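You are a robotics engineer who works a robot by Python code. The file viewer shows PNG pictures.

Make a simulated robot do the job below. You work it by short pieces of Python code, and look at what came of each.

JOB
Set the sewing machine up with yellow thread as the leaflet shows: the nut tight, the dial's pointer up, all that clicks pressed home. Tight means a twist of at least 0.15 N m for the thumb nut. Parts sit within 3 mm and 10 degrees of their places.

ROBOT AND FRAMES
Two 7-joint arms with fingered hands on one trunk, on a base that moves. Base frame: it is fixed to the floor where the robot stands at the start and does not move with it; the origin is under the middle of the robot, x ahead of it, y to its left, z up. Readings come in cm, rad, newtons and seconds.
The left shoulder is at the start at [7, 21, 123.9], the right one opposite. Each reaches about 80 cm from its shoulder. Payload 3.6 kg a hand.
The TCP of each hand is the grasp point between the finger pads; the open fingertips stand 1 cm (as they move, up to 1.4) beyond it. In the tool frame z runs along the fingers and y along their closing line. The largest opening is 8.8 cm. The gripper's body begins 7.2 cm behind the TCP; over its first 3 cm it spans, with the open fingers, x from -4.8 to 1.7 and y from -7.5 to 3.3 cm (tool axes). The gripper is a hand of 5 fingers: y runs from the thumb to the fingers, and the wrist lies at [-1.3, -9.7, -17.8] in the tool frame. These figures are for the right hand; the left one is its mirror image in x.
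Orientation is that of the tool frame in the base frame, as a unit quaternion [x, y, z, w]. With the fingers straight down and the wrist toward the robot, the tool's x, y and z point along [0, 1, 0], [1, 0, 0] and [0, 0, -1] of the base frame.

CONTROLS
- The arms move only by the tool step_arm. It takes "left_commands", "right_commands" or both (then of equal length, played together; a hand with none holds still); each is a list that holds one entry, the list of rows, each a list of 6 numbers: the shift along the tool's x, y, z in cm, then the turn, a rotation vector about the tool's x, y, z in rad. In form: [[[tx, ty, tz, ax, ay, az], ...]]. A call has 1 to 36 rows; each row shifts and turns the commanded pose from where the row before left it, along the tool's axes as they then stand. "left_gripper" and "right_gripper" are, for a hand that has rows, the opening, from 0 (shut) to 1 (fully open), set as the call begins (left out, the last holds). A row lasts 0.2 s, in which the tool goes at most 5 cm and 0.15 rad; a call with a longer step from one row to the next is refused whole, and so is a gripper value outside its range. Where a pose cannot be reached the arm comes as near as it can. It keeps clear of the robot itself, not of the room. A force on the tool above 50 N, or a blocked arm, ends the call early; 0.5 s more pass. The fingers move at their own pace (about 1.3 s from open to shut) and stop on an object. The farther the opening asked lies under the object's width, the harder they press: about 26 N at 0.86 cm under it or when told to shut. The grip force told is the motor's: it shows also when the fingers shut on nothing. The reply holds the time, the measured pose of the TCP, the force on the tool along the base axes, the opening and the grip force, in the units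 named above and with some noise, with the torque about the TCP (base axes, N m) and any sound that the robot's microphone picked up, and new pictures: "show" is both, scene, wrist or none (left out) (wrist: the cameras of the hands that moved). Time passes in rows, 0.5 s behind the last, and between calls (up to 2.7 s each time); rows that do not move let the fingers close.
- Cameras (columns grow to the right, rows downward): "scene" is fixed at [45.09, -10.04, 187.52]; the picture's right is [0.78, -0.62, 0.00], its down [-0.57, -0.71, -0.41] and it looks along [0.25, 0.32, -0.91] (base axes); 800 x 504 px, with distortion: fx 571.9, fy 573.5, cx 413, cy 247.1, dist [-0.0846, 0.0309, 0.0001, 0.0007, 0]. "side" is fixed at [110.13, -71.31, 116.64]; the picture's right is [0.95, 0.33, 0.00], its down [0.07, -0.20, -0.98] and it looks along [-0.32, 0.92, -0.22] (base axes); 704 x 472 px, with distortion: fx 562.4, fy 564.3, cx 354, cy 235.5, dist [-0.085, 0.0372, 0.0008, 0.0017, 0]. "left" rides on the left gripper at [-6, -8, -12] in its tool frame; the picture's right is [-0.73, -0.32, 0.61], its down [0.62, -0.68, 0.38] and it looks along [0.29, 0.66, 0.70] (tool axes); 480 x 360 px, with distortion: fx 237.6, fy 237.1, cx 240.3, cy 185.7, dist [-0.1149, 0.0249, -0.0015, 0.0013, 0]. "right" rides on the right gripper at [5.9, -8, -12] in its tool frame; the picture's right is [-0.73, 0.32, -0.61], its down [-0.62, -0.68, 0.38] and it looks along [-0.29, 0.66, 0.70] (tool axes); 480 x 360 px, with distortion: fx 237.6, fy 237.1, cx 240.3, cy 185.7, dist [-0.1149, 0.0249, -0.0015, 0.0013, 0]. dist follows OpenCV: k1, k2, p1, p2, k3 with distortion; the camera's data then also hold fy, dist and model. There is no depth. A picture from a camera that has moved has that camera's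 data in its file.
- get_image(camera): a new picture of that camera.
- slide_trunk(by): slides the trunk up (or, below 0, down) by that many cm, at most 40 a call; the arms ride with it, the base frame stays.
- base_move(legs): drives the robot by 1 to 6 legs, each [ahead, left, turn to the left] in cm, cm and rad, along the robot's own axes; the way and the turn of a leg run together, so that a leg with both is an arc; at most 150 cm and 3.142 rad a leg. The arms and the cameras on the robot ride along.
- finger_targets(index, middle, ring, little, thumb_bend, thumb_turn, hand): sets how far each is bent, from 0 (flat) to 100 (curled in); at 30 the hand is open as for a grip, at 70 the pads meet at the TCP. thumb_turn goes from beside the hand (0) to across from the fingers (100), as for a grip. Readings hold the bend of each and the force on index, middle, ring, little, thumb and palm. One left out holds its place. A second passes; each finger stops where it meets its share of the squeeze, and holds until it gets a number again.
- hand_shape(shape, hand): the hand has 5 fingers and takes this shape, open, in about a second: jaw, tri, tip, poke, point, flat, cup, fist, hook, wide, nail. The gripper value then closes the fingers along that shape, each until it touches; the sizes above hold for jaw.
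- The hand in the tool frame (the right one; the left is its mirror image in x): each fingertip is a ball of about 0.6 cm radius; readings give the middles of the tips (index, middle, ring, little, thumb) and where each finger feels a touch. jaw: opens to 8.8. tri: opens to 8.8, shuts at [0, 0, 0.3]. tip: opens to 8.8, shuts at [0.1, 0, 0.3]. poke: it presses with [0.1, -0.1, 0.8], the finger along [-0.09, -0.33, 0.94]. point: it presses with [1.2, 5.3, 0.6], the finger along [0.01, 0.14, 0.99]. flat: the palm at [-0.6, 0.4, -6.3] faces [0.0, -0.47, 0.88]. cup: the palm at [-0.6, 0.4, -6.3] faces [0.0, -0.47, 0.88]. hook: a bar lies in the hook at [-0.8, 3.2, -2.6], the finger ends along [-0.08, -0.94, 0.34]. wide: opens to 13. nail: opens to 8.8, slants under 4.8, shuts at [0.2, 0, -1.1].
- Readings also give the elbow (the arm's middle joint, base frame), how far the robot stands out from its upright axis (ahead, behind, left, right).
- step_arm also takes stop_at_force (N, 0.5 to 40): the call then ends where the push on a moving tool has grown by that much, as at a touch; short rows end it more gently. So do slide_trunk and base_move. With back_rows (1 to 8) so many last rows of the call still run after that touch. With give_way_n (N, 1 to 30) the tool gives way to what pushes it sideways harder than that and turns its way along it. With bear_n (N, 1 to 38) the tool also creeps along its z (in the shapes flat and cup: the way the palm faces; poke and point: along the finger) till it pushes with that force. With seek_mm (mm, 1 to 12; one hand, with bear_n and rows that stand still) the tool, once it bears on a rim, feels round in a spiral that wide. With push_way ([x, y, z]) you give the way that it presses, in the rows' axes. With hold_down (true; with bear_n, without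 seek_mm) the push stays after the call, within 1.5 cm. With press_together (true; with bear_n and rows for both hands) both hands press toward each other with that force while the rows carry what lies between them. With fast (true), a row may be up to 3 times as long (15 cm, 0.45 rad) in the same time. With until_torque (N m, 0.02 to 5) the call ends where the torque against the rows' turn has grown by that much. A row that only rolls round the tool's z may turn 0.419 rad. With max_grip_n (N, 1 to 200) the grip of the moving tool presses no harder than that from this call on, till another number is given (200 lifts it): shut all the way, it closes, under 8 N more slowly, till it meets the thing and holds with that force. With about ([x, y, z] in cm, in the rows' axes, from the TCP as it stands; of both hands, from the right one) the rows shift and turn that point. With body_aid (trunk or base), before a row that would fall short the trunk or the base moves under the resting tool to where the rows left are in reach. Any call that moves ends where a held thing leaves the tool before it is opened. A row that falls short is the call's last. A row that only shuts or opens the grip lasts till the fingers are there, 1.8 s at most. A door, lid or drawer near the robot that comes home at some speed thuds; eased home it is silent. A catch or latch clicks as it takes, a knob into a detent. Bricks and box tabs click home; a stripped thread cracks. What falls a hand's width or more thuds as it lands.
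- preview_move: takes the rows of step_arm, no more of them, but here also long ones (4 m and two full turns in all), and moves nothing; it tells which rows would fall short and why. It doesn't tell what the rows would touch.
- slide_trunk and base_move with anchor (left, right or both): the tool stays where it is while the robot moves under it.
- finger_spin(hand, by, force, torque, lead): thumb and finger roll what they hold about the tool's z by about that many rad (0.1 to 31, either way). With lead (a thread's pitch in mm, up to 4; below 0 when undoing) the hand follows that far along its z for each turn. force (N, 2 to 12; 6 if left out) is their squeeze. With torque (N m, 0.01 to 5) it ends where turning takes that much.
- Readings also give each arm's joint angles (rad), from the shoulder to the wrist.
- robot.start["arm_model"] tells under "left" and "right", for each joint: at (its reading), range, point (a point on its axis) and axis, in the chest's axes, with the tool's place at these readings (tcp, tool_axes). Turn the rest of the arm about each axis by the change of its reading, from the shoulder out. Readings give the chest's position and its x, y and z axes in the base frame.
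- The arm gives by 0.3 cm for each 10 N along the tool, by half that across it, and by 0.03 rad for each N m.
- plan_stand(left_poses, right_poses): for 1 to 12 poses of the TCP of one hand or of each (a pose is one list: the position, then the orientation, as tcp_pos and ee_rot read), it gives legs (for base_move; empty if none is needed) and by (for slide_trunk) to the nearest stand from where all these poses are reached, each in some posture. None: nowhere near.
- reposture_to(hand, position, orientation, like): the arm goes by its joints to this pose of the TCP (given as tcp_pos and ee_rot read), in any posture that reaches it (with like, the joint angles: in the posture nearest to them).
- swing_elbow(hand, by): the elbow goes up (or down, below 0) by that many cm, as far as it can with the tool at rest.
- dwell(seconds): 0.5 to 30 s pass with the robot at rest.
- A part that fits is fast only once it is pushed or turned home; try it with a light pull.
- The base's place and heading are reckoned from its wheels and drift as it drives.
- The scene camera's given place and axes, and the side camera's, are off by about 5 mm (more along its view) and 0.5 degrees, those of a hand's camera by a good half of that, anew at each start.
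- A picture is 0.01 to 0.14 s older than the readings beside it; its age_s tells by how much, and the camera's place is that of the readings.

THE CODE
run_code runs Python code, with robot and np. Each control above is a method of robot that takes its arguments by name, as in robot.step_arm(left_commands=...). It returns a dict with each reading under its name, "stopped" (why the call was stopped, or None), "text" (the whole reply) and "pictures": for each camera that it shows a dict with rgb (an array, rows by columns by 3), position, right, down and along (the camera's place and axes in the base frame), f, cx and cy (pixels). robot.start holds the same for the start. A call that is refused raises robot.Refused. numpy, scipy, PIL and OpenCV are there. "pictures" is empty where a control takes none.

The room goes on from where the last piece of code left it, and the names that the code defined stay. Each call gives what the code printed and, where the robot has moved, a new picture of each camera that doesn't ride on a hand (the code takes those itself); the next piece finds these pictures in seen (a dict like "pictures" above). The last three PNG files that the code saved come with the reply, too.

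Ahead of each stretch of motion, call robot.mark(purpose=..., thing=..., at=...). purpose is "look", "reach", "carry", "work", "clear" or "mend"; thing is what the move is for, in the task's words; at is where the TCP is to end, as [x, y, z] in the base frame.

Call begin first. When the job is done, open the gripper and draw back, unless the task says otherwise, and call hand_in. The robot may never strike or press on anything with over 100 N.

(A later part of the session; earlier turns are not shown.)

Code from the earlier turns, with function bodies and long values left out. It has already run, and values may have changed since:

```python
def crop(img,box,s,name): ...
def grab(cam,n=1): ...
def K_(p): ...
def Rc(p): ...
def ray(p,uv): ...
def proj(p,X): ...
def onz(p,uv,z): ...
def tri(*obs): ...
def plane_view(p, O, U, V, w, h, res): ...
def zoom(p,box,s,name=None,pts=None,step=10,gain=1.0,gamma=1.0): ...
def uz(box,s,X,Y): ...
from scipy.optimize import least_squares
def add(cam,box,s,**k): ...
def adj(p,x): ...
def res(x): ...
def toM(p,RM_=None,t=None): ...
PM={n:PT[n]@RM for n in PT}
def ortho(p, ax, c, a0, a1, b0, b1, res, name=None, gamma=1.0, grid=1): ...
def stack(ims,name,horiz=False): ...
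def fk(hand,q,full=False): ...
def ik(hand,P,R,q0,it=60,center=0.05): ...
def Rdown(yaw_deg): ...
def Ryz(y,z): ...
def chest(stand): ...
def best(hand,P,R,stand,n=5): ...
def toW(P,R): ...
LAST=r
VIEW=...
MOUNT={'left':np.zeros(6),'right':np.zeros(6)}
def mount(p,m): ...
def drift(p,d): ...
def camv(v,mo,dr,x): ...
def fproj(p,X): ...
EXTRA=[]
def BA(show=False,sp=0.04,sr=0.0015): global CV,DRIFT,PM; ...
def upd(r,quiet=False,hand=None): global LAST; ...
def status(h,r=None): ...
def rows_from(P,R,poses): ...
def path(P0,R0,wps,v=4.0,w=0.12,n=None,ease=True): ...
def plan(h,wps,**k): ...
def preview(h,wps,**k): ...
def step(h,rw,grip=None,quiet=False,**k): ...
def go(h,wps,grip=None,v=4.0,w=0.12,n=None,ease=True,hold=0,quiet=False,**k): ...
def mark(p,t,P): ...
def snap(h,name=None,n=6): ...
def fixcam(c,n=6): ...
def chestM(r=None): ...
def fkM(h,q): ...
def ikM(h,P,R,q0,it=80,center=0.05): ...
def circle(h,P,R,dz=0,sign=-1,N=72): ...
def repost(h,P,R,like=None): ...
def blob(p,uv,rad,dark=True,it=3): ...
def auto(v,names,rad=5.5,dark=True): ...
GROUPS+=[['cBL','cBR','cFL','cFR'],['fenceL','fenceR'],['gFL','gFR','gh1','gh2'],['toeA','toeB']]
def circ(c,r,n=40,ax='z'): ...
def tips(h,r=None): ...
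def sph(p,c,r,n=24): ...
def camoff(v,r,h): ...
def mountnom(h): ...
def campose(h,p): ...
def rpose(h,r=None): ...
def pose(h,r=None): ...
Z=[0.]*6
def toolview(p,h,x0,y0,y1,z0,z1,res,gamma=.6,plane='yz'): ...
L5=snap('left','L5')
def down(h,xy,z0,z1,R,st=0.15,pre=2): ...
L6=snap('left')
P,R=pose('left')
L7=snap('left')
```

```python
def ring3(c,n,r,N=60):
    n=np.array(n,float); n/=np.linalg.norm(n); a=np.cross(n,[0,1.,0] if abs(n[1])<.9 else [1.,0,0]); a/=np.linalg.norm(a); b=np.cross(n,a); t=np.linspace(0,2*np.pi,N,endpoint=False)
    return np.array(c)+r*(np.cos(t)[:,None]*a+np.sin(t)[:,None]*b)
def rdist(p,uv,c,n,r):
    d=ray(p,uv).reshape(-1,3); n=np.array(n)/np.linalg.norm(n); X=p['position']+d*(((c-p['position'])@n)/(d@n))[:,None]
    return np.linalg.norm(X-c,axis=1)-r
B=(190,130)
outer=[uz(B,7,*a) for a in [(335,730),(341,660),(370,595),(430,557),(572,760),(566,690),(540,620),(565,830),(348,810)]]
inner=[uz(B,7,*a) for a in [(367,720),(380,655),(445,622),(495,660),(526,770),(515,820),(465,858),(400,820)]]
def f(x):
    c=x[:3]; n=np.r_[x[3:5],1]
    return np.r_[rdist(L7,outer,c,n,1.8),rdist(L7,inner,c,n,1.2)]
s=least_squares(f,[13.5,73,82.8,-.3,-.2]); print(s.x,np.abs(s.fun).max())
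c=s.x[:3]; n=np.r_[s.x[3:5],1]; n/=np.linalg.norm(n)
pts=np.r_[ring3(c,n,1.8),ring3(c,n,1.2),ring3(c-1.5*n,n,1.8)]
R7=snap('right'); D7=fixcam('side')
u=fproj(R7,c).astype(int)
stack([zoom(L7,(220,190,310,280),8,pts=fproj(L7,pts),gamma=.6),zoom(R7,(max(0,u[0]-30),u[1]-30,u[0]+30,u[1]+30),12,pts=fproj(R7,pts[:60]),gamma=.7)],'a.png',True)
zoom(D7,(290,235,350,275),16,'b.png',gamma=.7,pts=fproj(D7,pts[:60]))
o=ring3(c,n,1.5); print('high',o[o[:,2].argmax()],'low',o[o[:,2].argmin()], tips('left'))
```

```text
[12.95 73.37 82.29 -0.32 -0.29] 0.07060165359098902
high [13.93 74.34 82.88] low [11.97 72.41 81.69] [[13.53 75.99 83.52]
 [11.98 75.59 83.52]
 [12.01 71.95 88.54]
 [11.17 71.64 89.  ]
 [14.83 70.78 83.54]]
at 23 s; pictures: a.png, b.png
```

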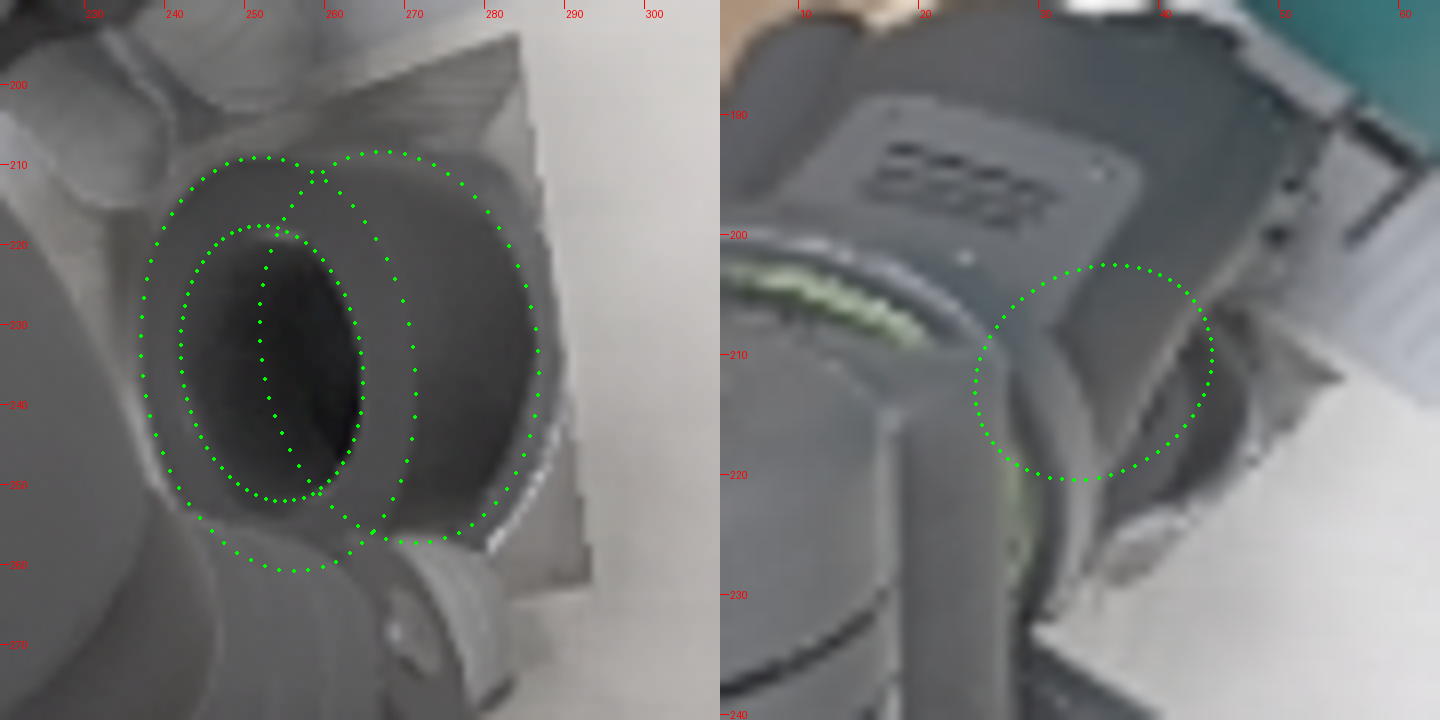

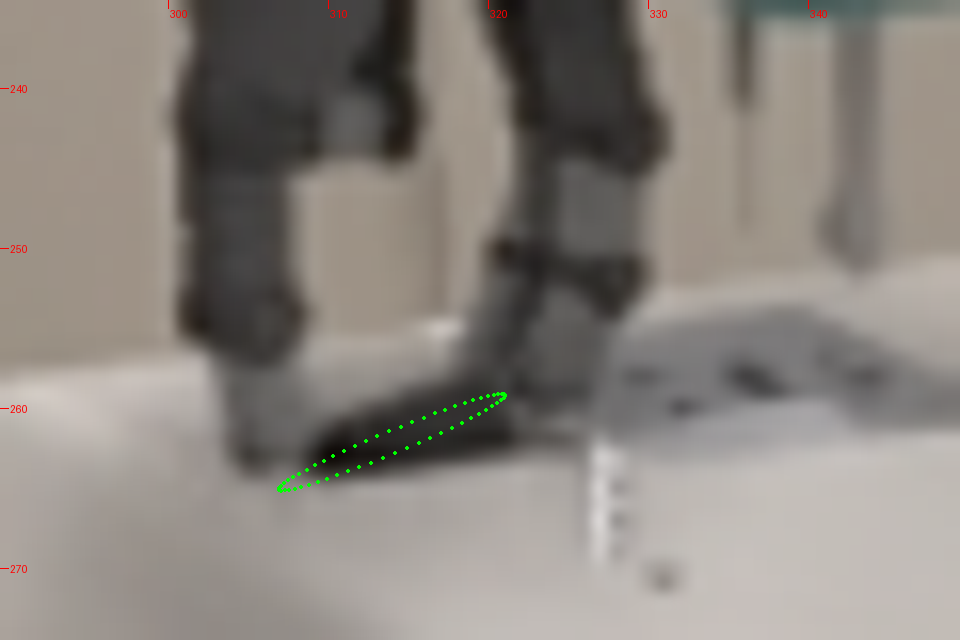

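```python
mark('work','bobbin case',(13.62,73.15,83.1))
go('left',[((13.65,73.0,84.8),Rdown(102))],n=2,ease=False,quiet=True)
P,R=pose('left'); R2=Rdown(92)
ps=path(P,R,[((13.65,73.1,84.6),R2)],n=3,ease=False)+[(np.array([13.65,73.1,z]),R2) for z in np.arange(84.4,82.7,-0.17)]
step('left',rows_from(P,R,ps),grip=0.15,stop_at_force=6); print(LAST.get('left_touch'),LAST['left_fingertips'])
L8=snap('left'); zoom(L8,(190,130,330,300),7,'a.png',gamma=.7)
zoom(fixcam('side'),(290,225,350,275),16,'b.png',gamma=.7)
```

```text
left P [13.68 73.29 83.4 ] y [-0.032, 0.999, -0.001] z [-0.001, -0.001, -1.0] F [-0.4   0.45  0.2 ] M [ 0.03  0.01 -0.01] w 1.4 grip 0.1 ff [0.0, 0.0, 0.0, 0.0, 0.5, 0.1] q [0.51, 0.61, -1.0, 1.51, 0.22, -0.95, 1.0]
  t=26.8 stopped: stopped in row 14 (left hand): the force on the tool changed by as much as was asked; the commanded pose now lies on the row's line, as far along as the tool got ["left joints allow a turn about the tool's z of: [0.698, -0.698]", "stopped in row 14 (left hand): the force on the tool changed by as much as was asked; the commanded pose now lies on the row's line, as far along as the tool got"]
[None, None, None, None, [-0.33, -1.7, 1.07]] [[-0.67, 1.27, 0.3], [0.8, 1.2, 0.26], [2.11, -0.59, -4.75], [3.03, -0.69, -5.21], [-0.01, -1.41, 0.14]]
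at 27 s; pictures: scene, side, a.png, b.png
```

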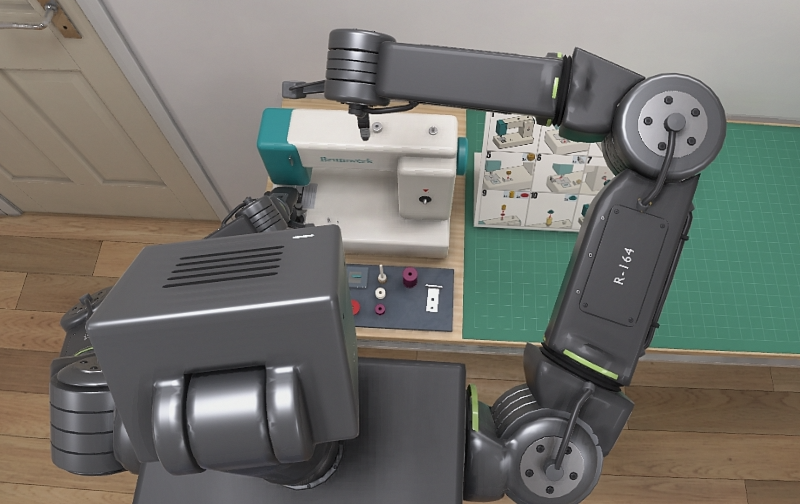

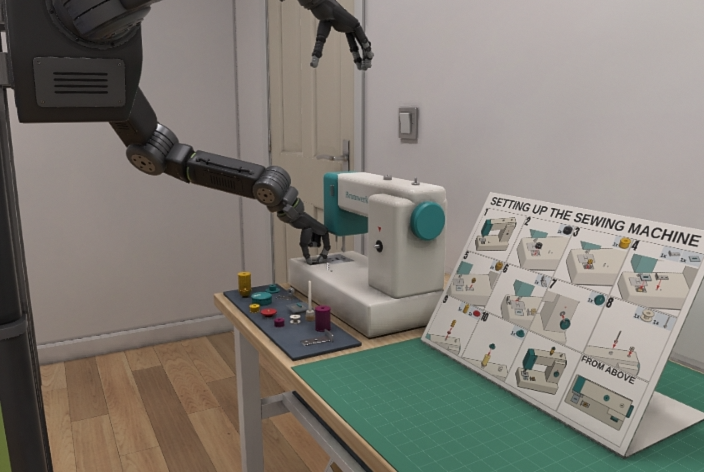

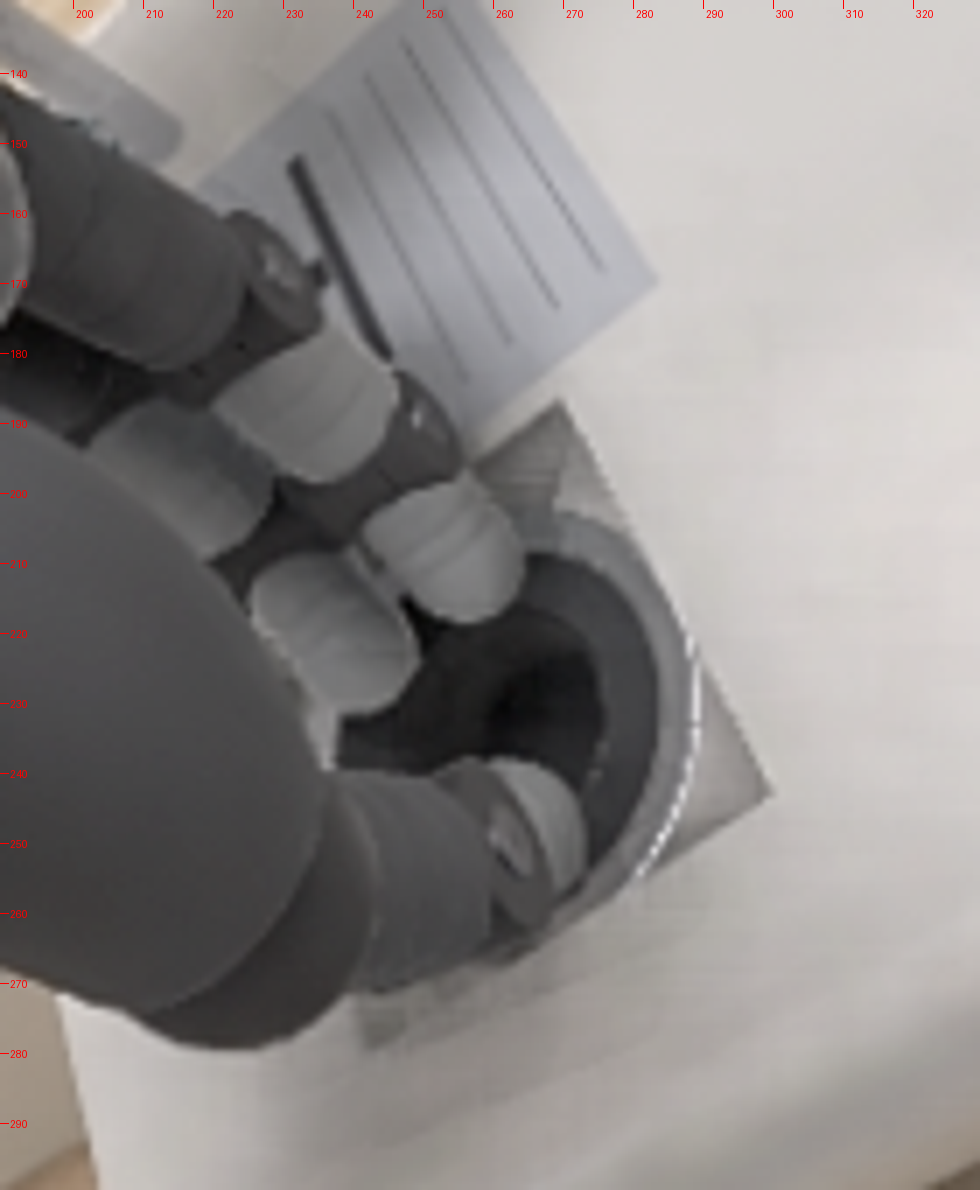

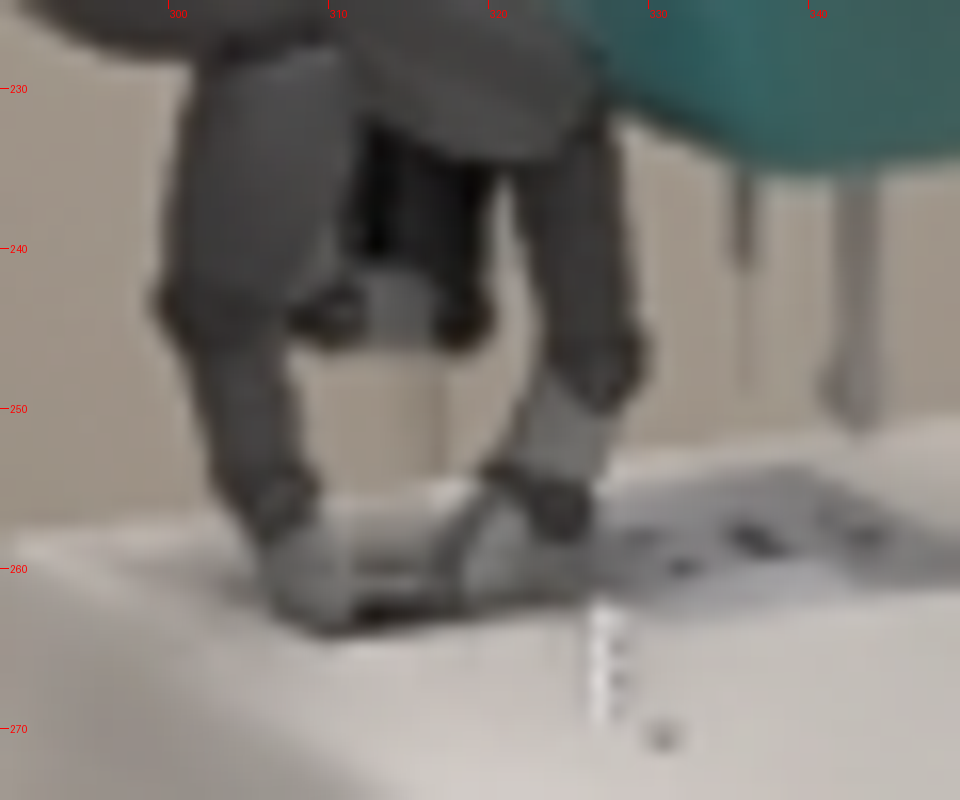

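```python
step('left',[Z]*5,bear_n=12); print(LAST.get('left_touch'),LAST['left_fingertips'],LAST.get('left_mean force'))
L8=snap('left')
stack([ortho(L8,'z',82.35,11,16.5,70.4,76,110,grid=.5,gamma=.6)],'a.png',True)
```

```text
left P [13.68 73.34 83.33] y [-0.033, 0.999, 0.0] z [-0.0, 0.0, -1.0] F [-0.01 -1.35 11.5 ] M [-0.17 -0.02 -0.01] w 1.44 grip 0.1 ff [1.2, 0.2, 0.0, 0.0, 10.5, 0.1] q [0.51, 0.6, -1.0, 1.5, 0.22, -0.94, 1.0]
  t=28.1 stopped: None ["left joints allow a turn about the tool's z of: [0.698, -0.698]"]
[[-0.69, 1.41, 1.04], None, None, None, [-0.29, -1.62, 0.94]] [[-0.67, 1.27, 0.3], [0.8, 1.2, 0.26], [2.11, -0.59, -4.75], [3.03, -0.69, -5.21], [-0.01, -1.41, 0.14]] [-1.31, -0.52, 9.76]
at 28 s; pictures: scene, side, a.png
```

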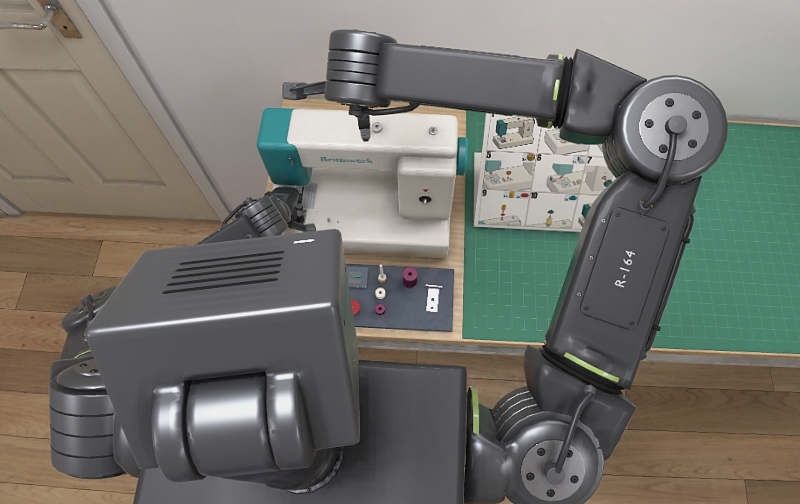

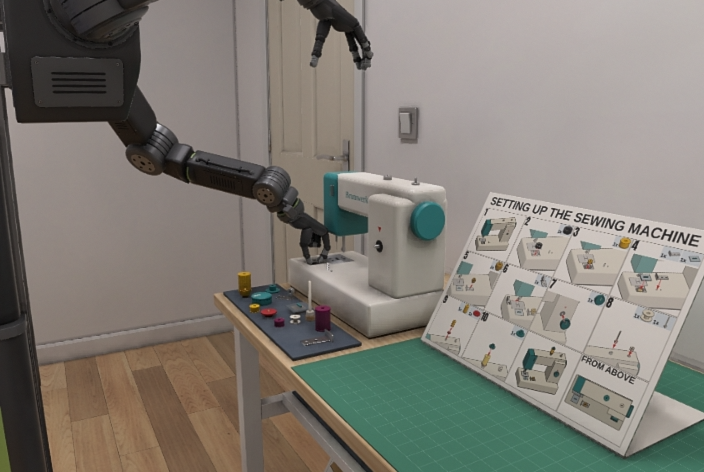

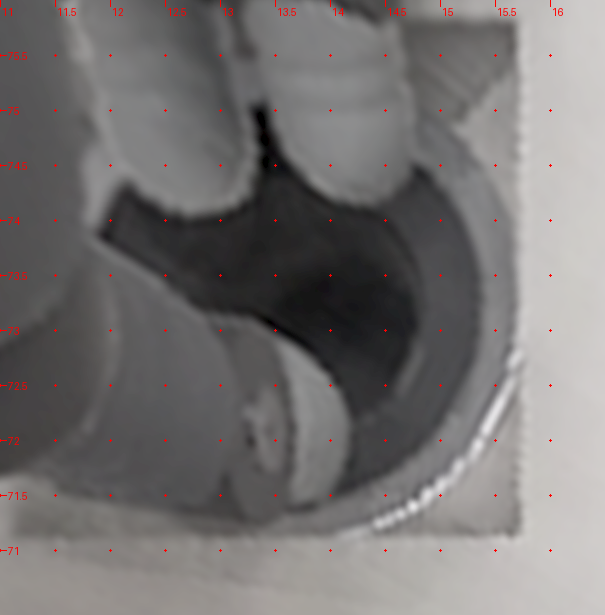

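```python
YB=PM['ybob'].copy(); print(YB)
mark('reach','yellow bobbin',(YB[0],YB[1],77.7))
wps=[((13.8,72.9,85.2),Rdown(92)),((15.5,68,86.5),Rdown(88)),((20.5,58,84),Rdown(75)),((YB[0],YB[1],80.2),Rdown(72))]
go('left',wps,grip=0.36,v=3.2)
L9=snap('left','L9')
zoom(L9,(0,0,480,360),3,'a.png',pts=fproj(L9,np.array(list(PM.values()))),step=20,gamma=.8)
R9=snap('right'); ortho(R9,'z',82.35,10,17.5,69.5,77,100,'b.png',grid=.5,gamma=.6)
```

```text
[22.39 55.13 77.63]
left P [22.48 55.05 79.85] y [0.305, 0.952, -0.001] z [0.003, -0.002, -1.0] F [-0.94 -0.3  -0.4 ] M [ 0.01  0.02 -0.01] w 3.33 grip 0.1 ff [0.0, 0.0, 0.0, 0.0, 0.0, 0.1] q [0.19, 0.67, -1.16, 1.89, -0.13, -0.95, 1.05]
  t=30.6 stopped: None ["left joints allow a turn about the tool's z of: [1.047, -1.222]"]
at 31 s; pictures: scene, side, a.png, b.png
```

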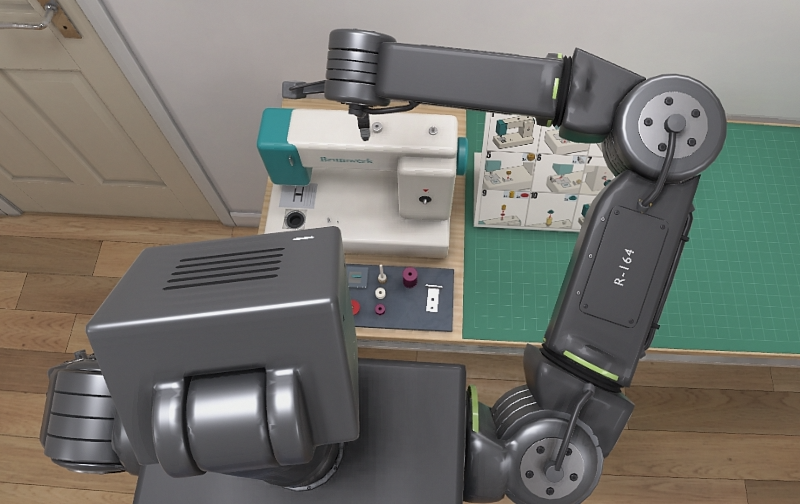

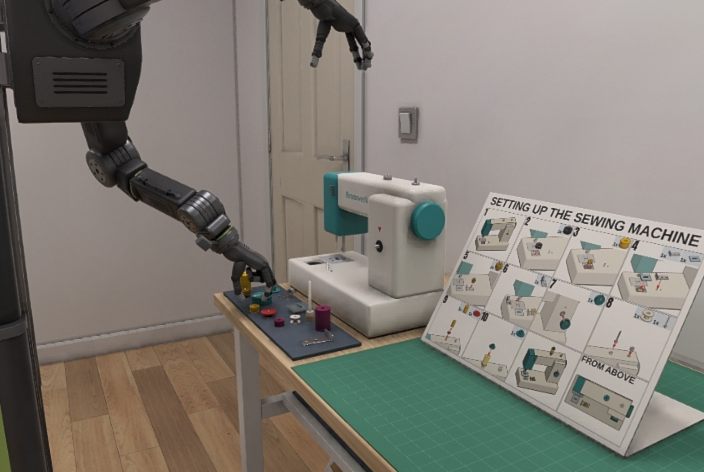

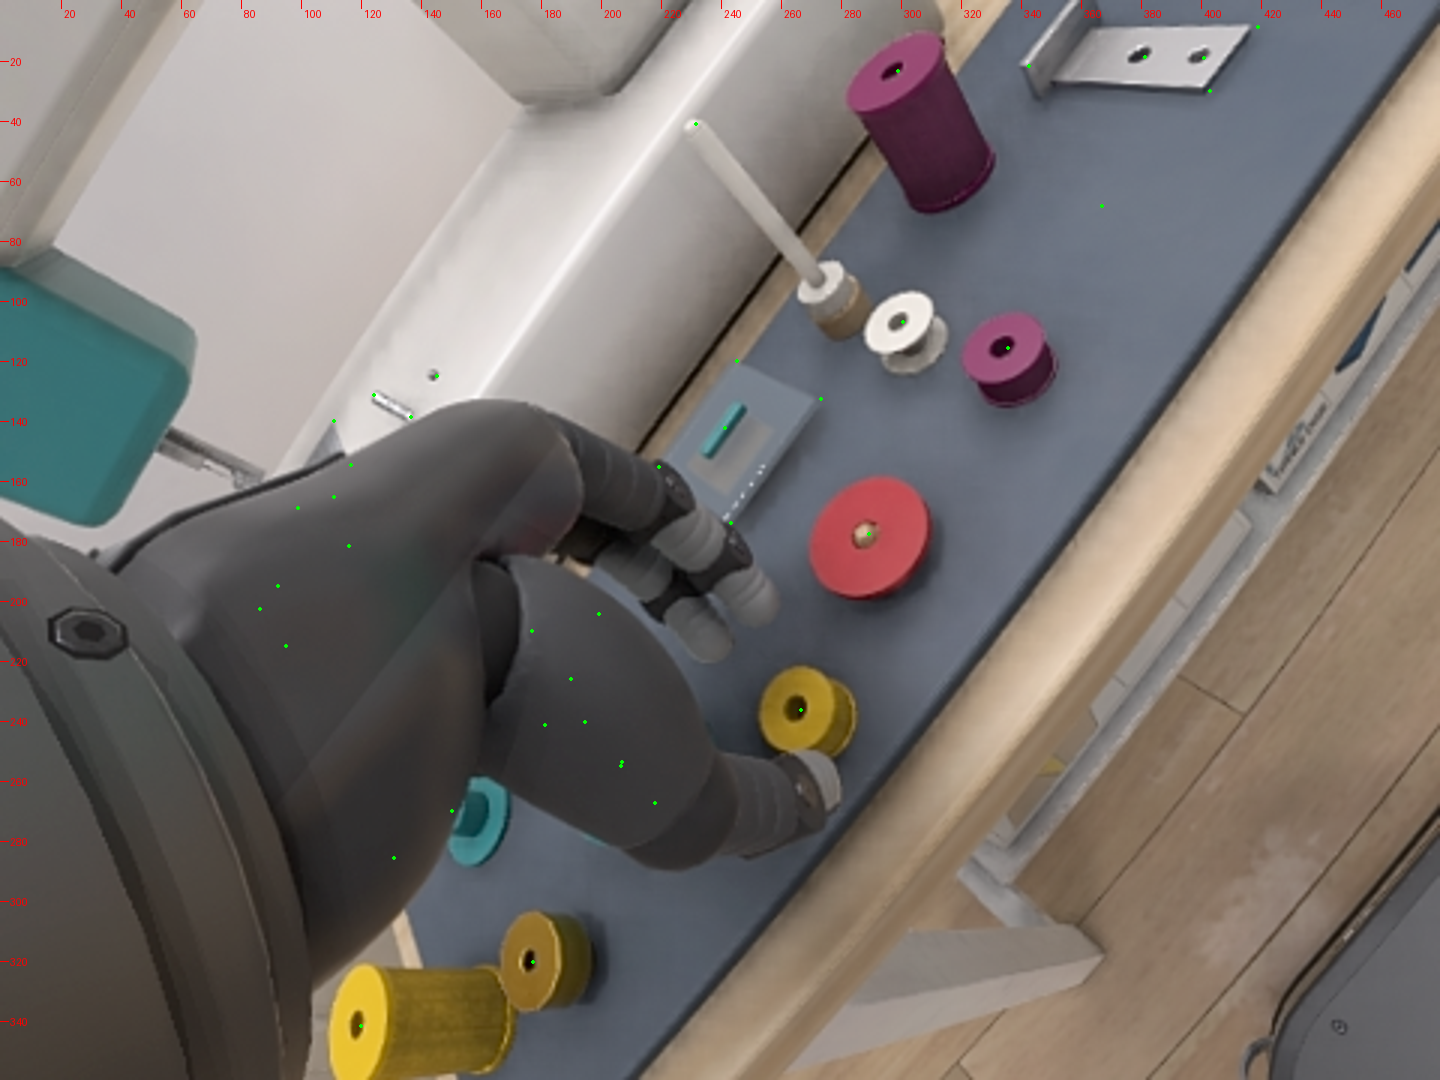

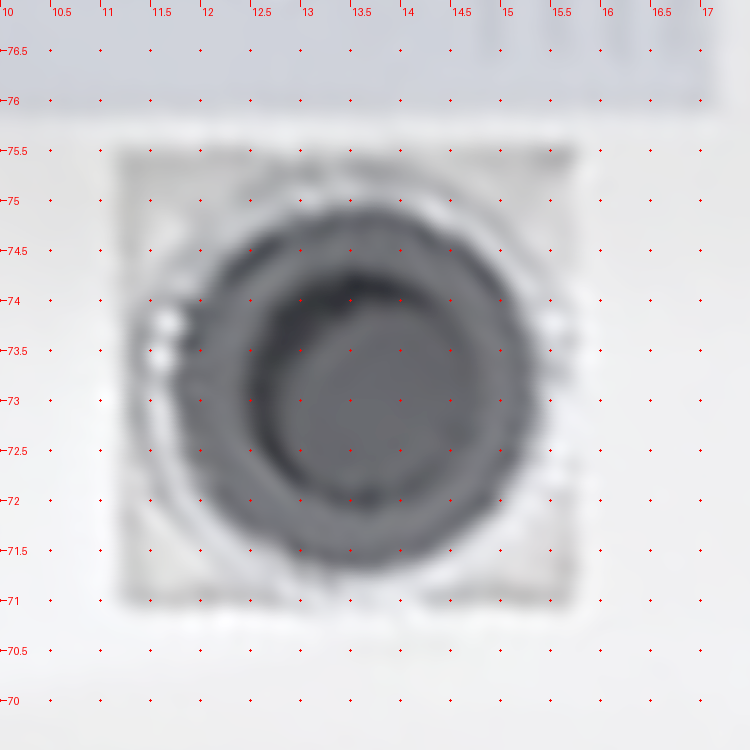

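```python
auto('L9',['pspool','wbob','pbob','nut','yspool','gh1','gh2'],6.5); auto('L9',['ybob'],8)
add('L9',(0,0),3,lpin=(433,375))
zoom(L9,(110,30,320,200),7,'a.png',gamma=.8)
BA(sp=0.07,sr=0.0025); L9=CV['L9']; YB=PM['ybob'].copy(); print(YB,PM['wbob'],PM['matFL'],PM['matFR'])
pts=np.r_[circ(YB,1.05),circ(YB-[0,0,1.2],1.05),circ(YB,0.32,12)]
zoom(L9,(240,210,300,270),14,'b.png',gamma=.8,pts=fproj(L9,pts),step=5)
```

```text
pspool [-2.  -0.2] wbob [-1.7 -0.2] pbob [-2.  -0.1] nut [-1.2 -0.5] yspool [-1.2 -0.4] gh1 [-1.6 -0.5] gh2 [-1.8 -0.6] 
ybob [-1.8 -0.5] 
cost 65.0 mountL [-0.21  0.15  0.3  -0.12  0.03  0.1 ] mountR [ 0.16  0.16  0.01 -0.01  0.2  -0.25] drift [-0.42 -0.34  0.01 -0.01  0.    0.41]
L9 [ 0.03 -0.05 -0.03 -0.08  0.02 -0.04] rms 0.08 []
[22.39 55.15 77.67] [32.18 60.13 77.66] [ 6.28 52.98 76.31] [47.19 53.3  76.3 ]
at 31 s; pictures: a.png, b.png
```

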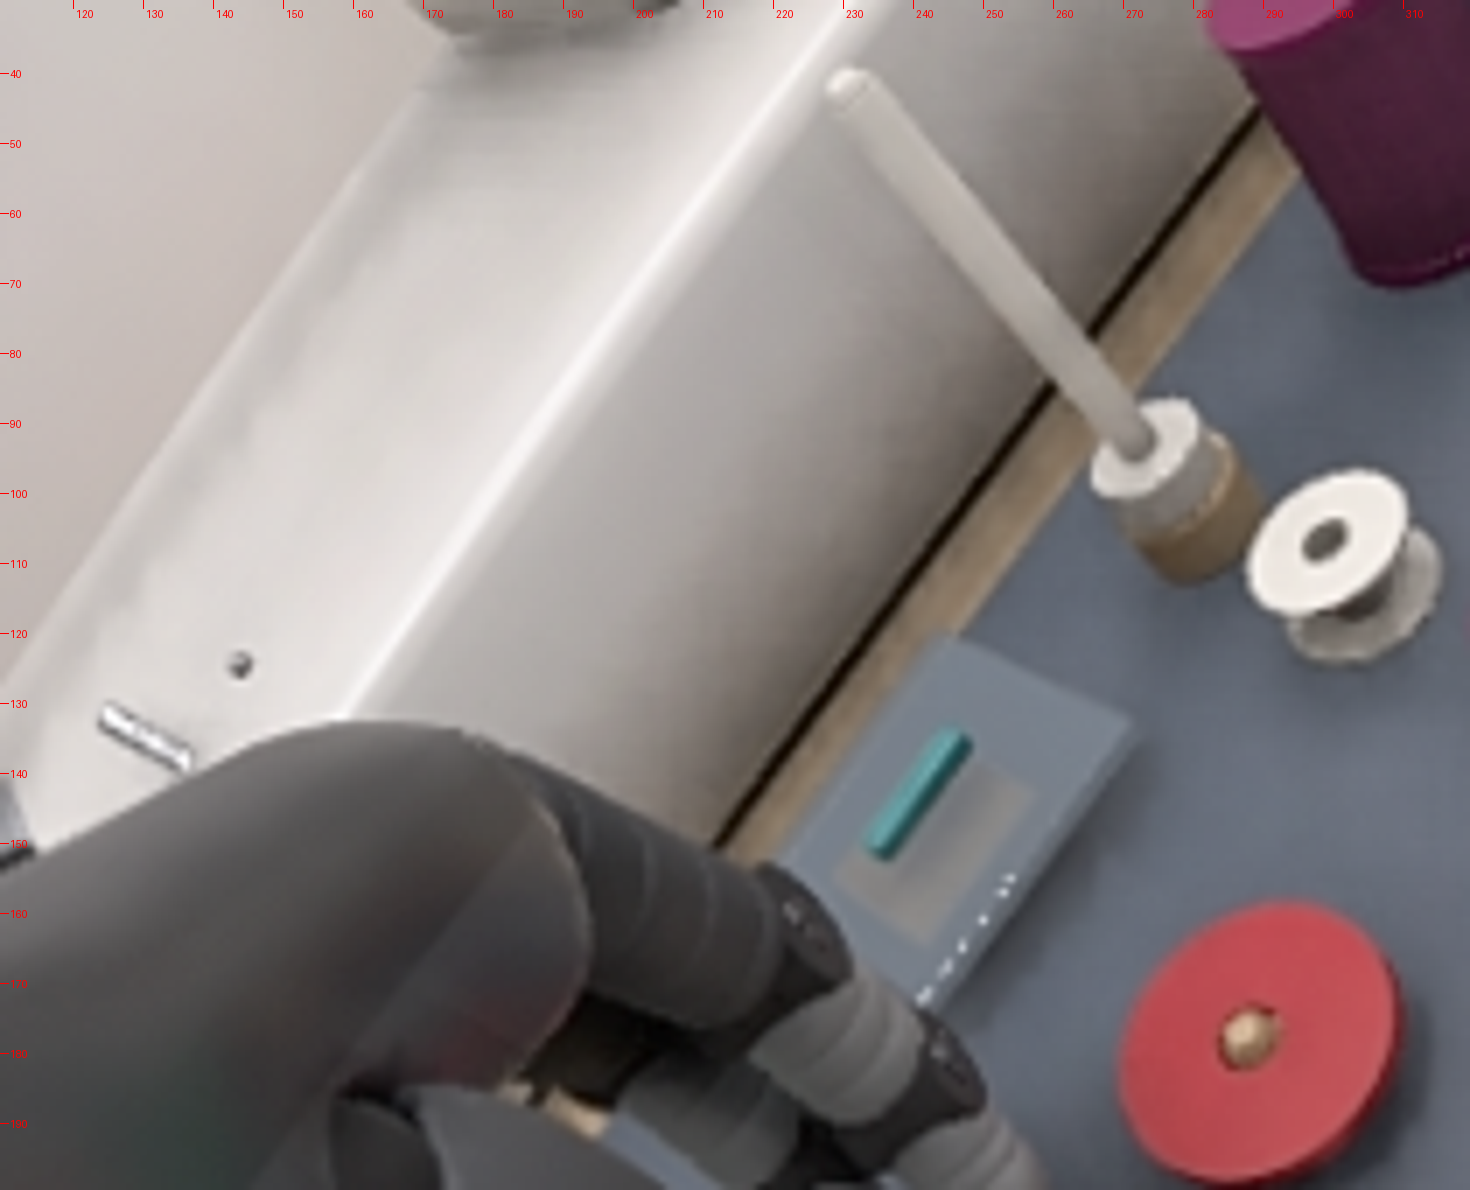

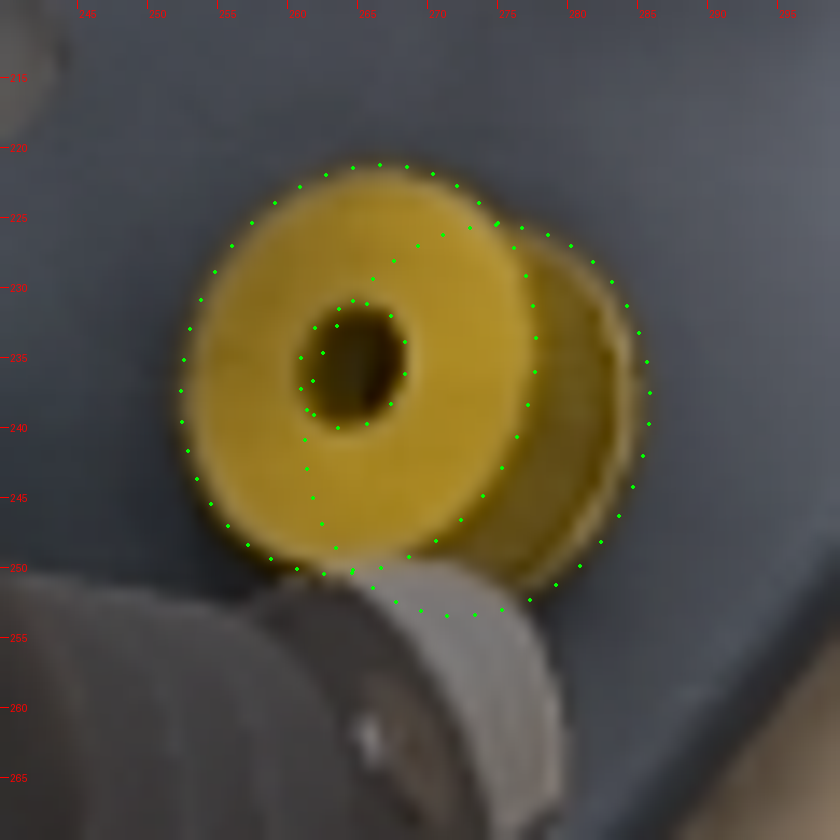

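```python
def local(v,X):
    a=CV[v]; b=mount(VIEW[v][0],MOUNT[VIEW[v][1]])
    return ((np.array(X)-a['position'])@Rc(a).T)@Rc(b)+b['position']
t=local('L9',YB); print(t); R=Rdown(72); t=t-R@[0.0,-0.08,0]
go('left',[((t[0],t[1],t[2]+0.05),R)],v=1.2,stop_at_force=4)
step('left',[Z],grip=0,max_grip_n=5); print(LAST.get('left_touch'),LAST['left_fingertips'])
L10=snap('left'); P,R=pose('left')
pts=np.r_[circ(P+R@[0,-0.08,0.05],1.03),circ(P+R@[0,-0.08,1.22],1.03),circ(P+R@[0,-0.08,0.05],0.32,12)]
zoom(L10,(215,185,295,275),12,'b.png',gamma=.8,pts=fproj(L10,pts),step=5)
```

```text
[22.35 55.22 77.71]
left P [22.4  55.46 77.72] y [0.306, 0.952, -0.002] z [0.003, -0.003, -1.0] F [-0.57 -0.11 -0.2 ] M [0.   0.01 0.  ] w 3.33 grip 0.1 ff [0.0, 0.1, 0.1, 0.0, 0.1, 0.0] q [0.2, 0.65, -1.19, 1.8, -0.15, -0.89, 1.08]
  t=32.0 stopped: None ["left joints allow a turn about the tool's z of: [1.222, -1.222]"]
left P [22.39 55.45 77.72] y [0.306, 0.952, -0.002] z [0.003, -0.003, -1.0] F [-0.15  0.93  0.2 ] M [-0.04 -0.01  0.  ] w 1.43 grip 3.4 ff [1.6, 2.4, 0.0, 0.0, 3.7, 0.0] q [0.2, 0.65, -1.19, 1.8, -0.15, -0.89, 1.08]
  t=33.5 stopped: None ["left joints allow a turn about the tool's z of: [1.222, -1.222]"]
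[[-0.43, 0.89, 0.23], [0.52, 0.67, 0.33], None, None, [-0.07, -0.95, 0.24]] [[-0.67, 1.3, 0.43], [0.71, 1.08, 0.31], [2.02, -0.65, -4.92], [3.1, -0.7, -5.46], [0.0, -1.51, 0.22]]
at 34 s; pictures: scene, side, b.png
```

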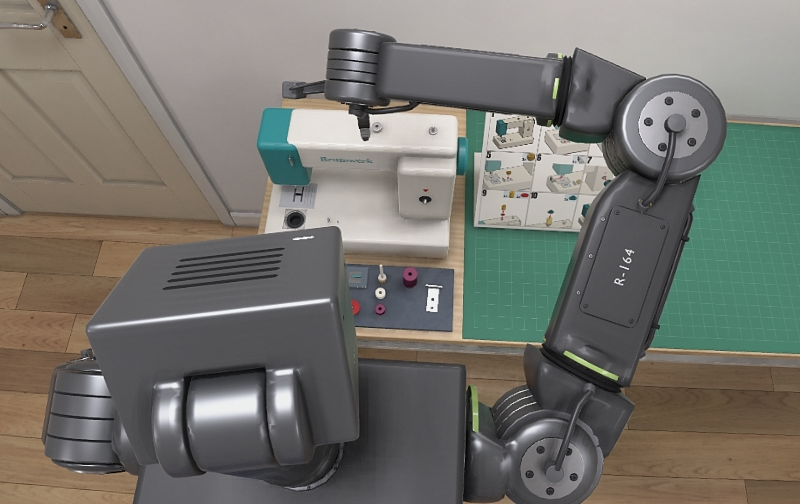

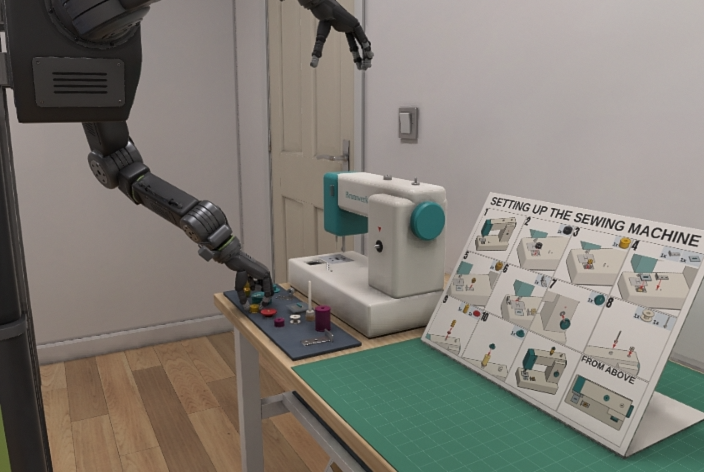

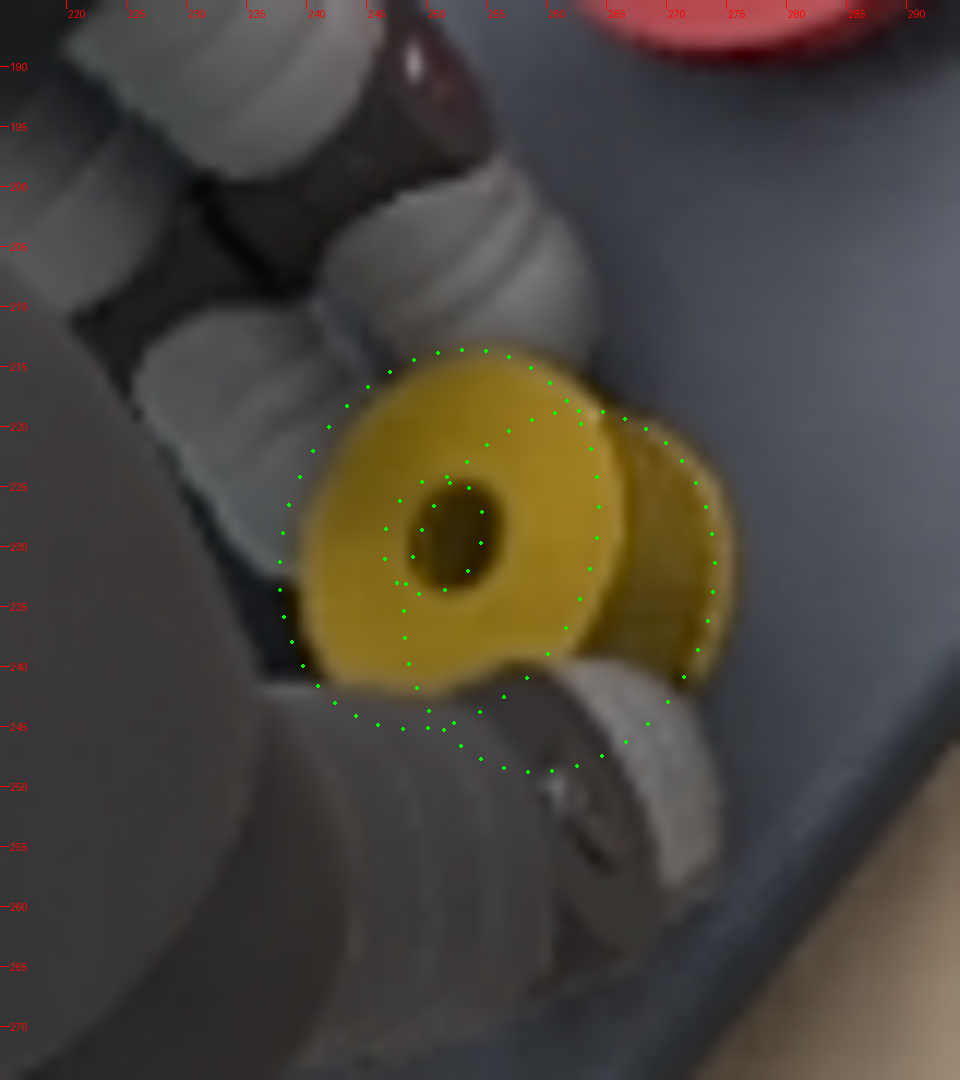

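```python
def intool(h,p,uv,ztool):
    P,R=pose(h); o=(p['position']-P)@R; d=ray(p,uv)@R
    return o+d*(ztool-o[2])/d[2]
hb=blob(L10,(252.4,229.3),8); ob=intool('left',L10,hb,0.03); print(hb,ob)
CASE=np.array([13.58,73.15,82.35]); R=Rdown(98); t=CASE-R@ob
mark('carry','yellow bobbin',(t[0],t[1],83.4))
wps=[((22.2,55.6,80.5),Rdown(74)),((18.5,62,86),Rdown(86)),((14,71,86.2),R),((t[0],t[1],85.2),R),((t[0],t[1],84.3),R)]
go('left',wps,v=3.2); print(LAST.get('left_touch'))
L11=snap('left'); P,R=pose('left')
hb=blob(L11,hb,8); ob=intool('left',L11,hb,0.03); print(hb,ob,P+R@ob)
ortho(L11,'z',82.35,11,16.5,70.4,76,150,'a.png',grid=.5,gamma=.6)
```

```text
(np.float64(252.4632541880795), np.float64(229.19835355160234)) [-0.13 -0.18  0.03]
left P [13.38 73.17 84.27] y [-0.135, 0.991, 0.003] z [-0.003, 0.002, -1.0] F [-0.27  0.16  0.4 ] M [-0.01 -0.01 -0.07] w 1.27 grip 3.5 ff [1.8, 2.1, 0.0, 0.1, 3.5, 0.0] q [0.47, 0.58, -0.95, 1.55, 0.16, -1.05, 1.07]
  t=36.4 stopped: None ["left joints allow a turn about the tool's z of: [0.873, -0.524]"]
[[-0.52, 0.81, 0.32], [0.51, 0.57, 0.28], None, None, [-0.17, -1.04, 0.36]]
(np.float64(253.02883706806168), np.float64(230.09896528181744)) [-0.14 -0.26  0.03] [13.55 72.93 84.24]
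at 36 s; pictures: scene, side, a.png
```

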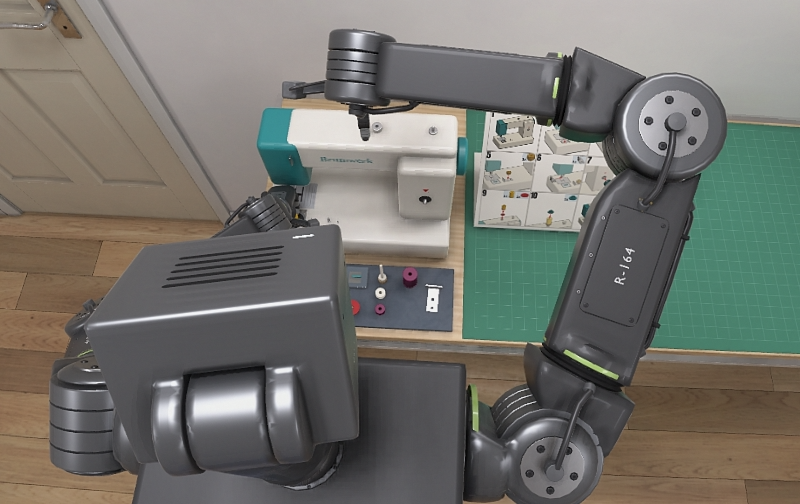

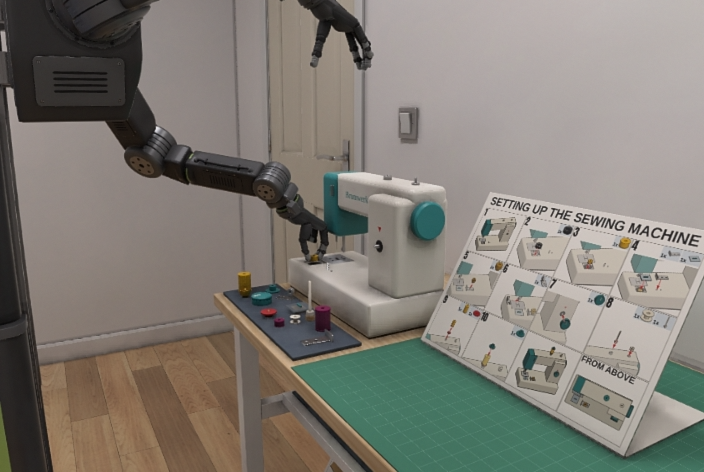

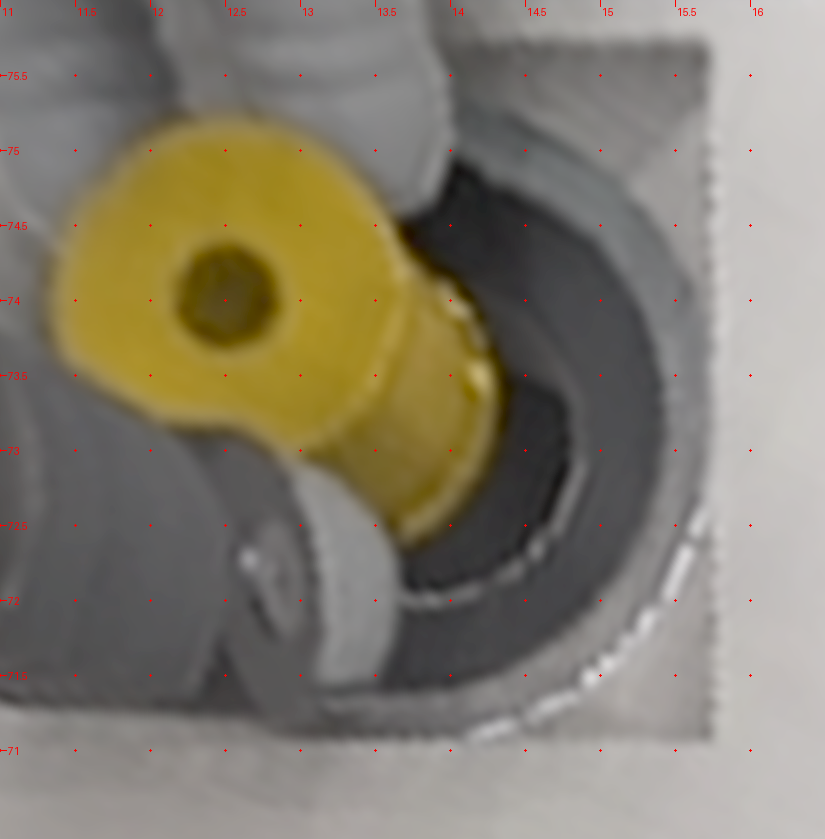

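```python
P,R=pose('left')
step('left',down('left',(P[0]+0.06,P[1]+0.22),84.0,83.2,R,st=0.12,pre=2),stop_at_force=2); print(LAST.get('left_touch'))
L12=snap('left'); P,R=pose('left')
hb=blob(L12,hb,8); ob=intool('left',L12,hb,0.03); print(hb,ob,P+R@ob)
ortho(L12,'z',82.35,11,16.5,70.4,76,150,'a.png',grid=.5,gamma=.6)
```

```text
left P [13.55 73.39 83.47] y [-0.136, 0.991, 0.005] z [-0.003, 0.005, -1.0] F [ 0.3  -0.94  0.5 ] M [-0.03 -0.01 -0.03] w 1.44 grip 3.8 ff [1.9, 2.9, 0.0, 0.0, 3.7, 0.0] q [0.47, 0.56, -0.95, 1.5, 0.14, -1.02, 1.07]
  t=38.6 stopped: None ["left joints allow a turn about the tool's z of: [0.873, -0.524]"]
[[-0.5, 0.91, 0.37], [0.53, 0.78, 0.52], None, None, [-0.09, -1.02, 0.22]]
(np.float64(252.7849302500339), np.float64(229.30673428756862)) [-0.14 -0.2   0.03] [13.72 73.2  83.44]
at 39 s; pictures: scene, side, a.png
```

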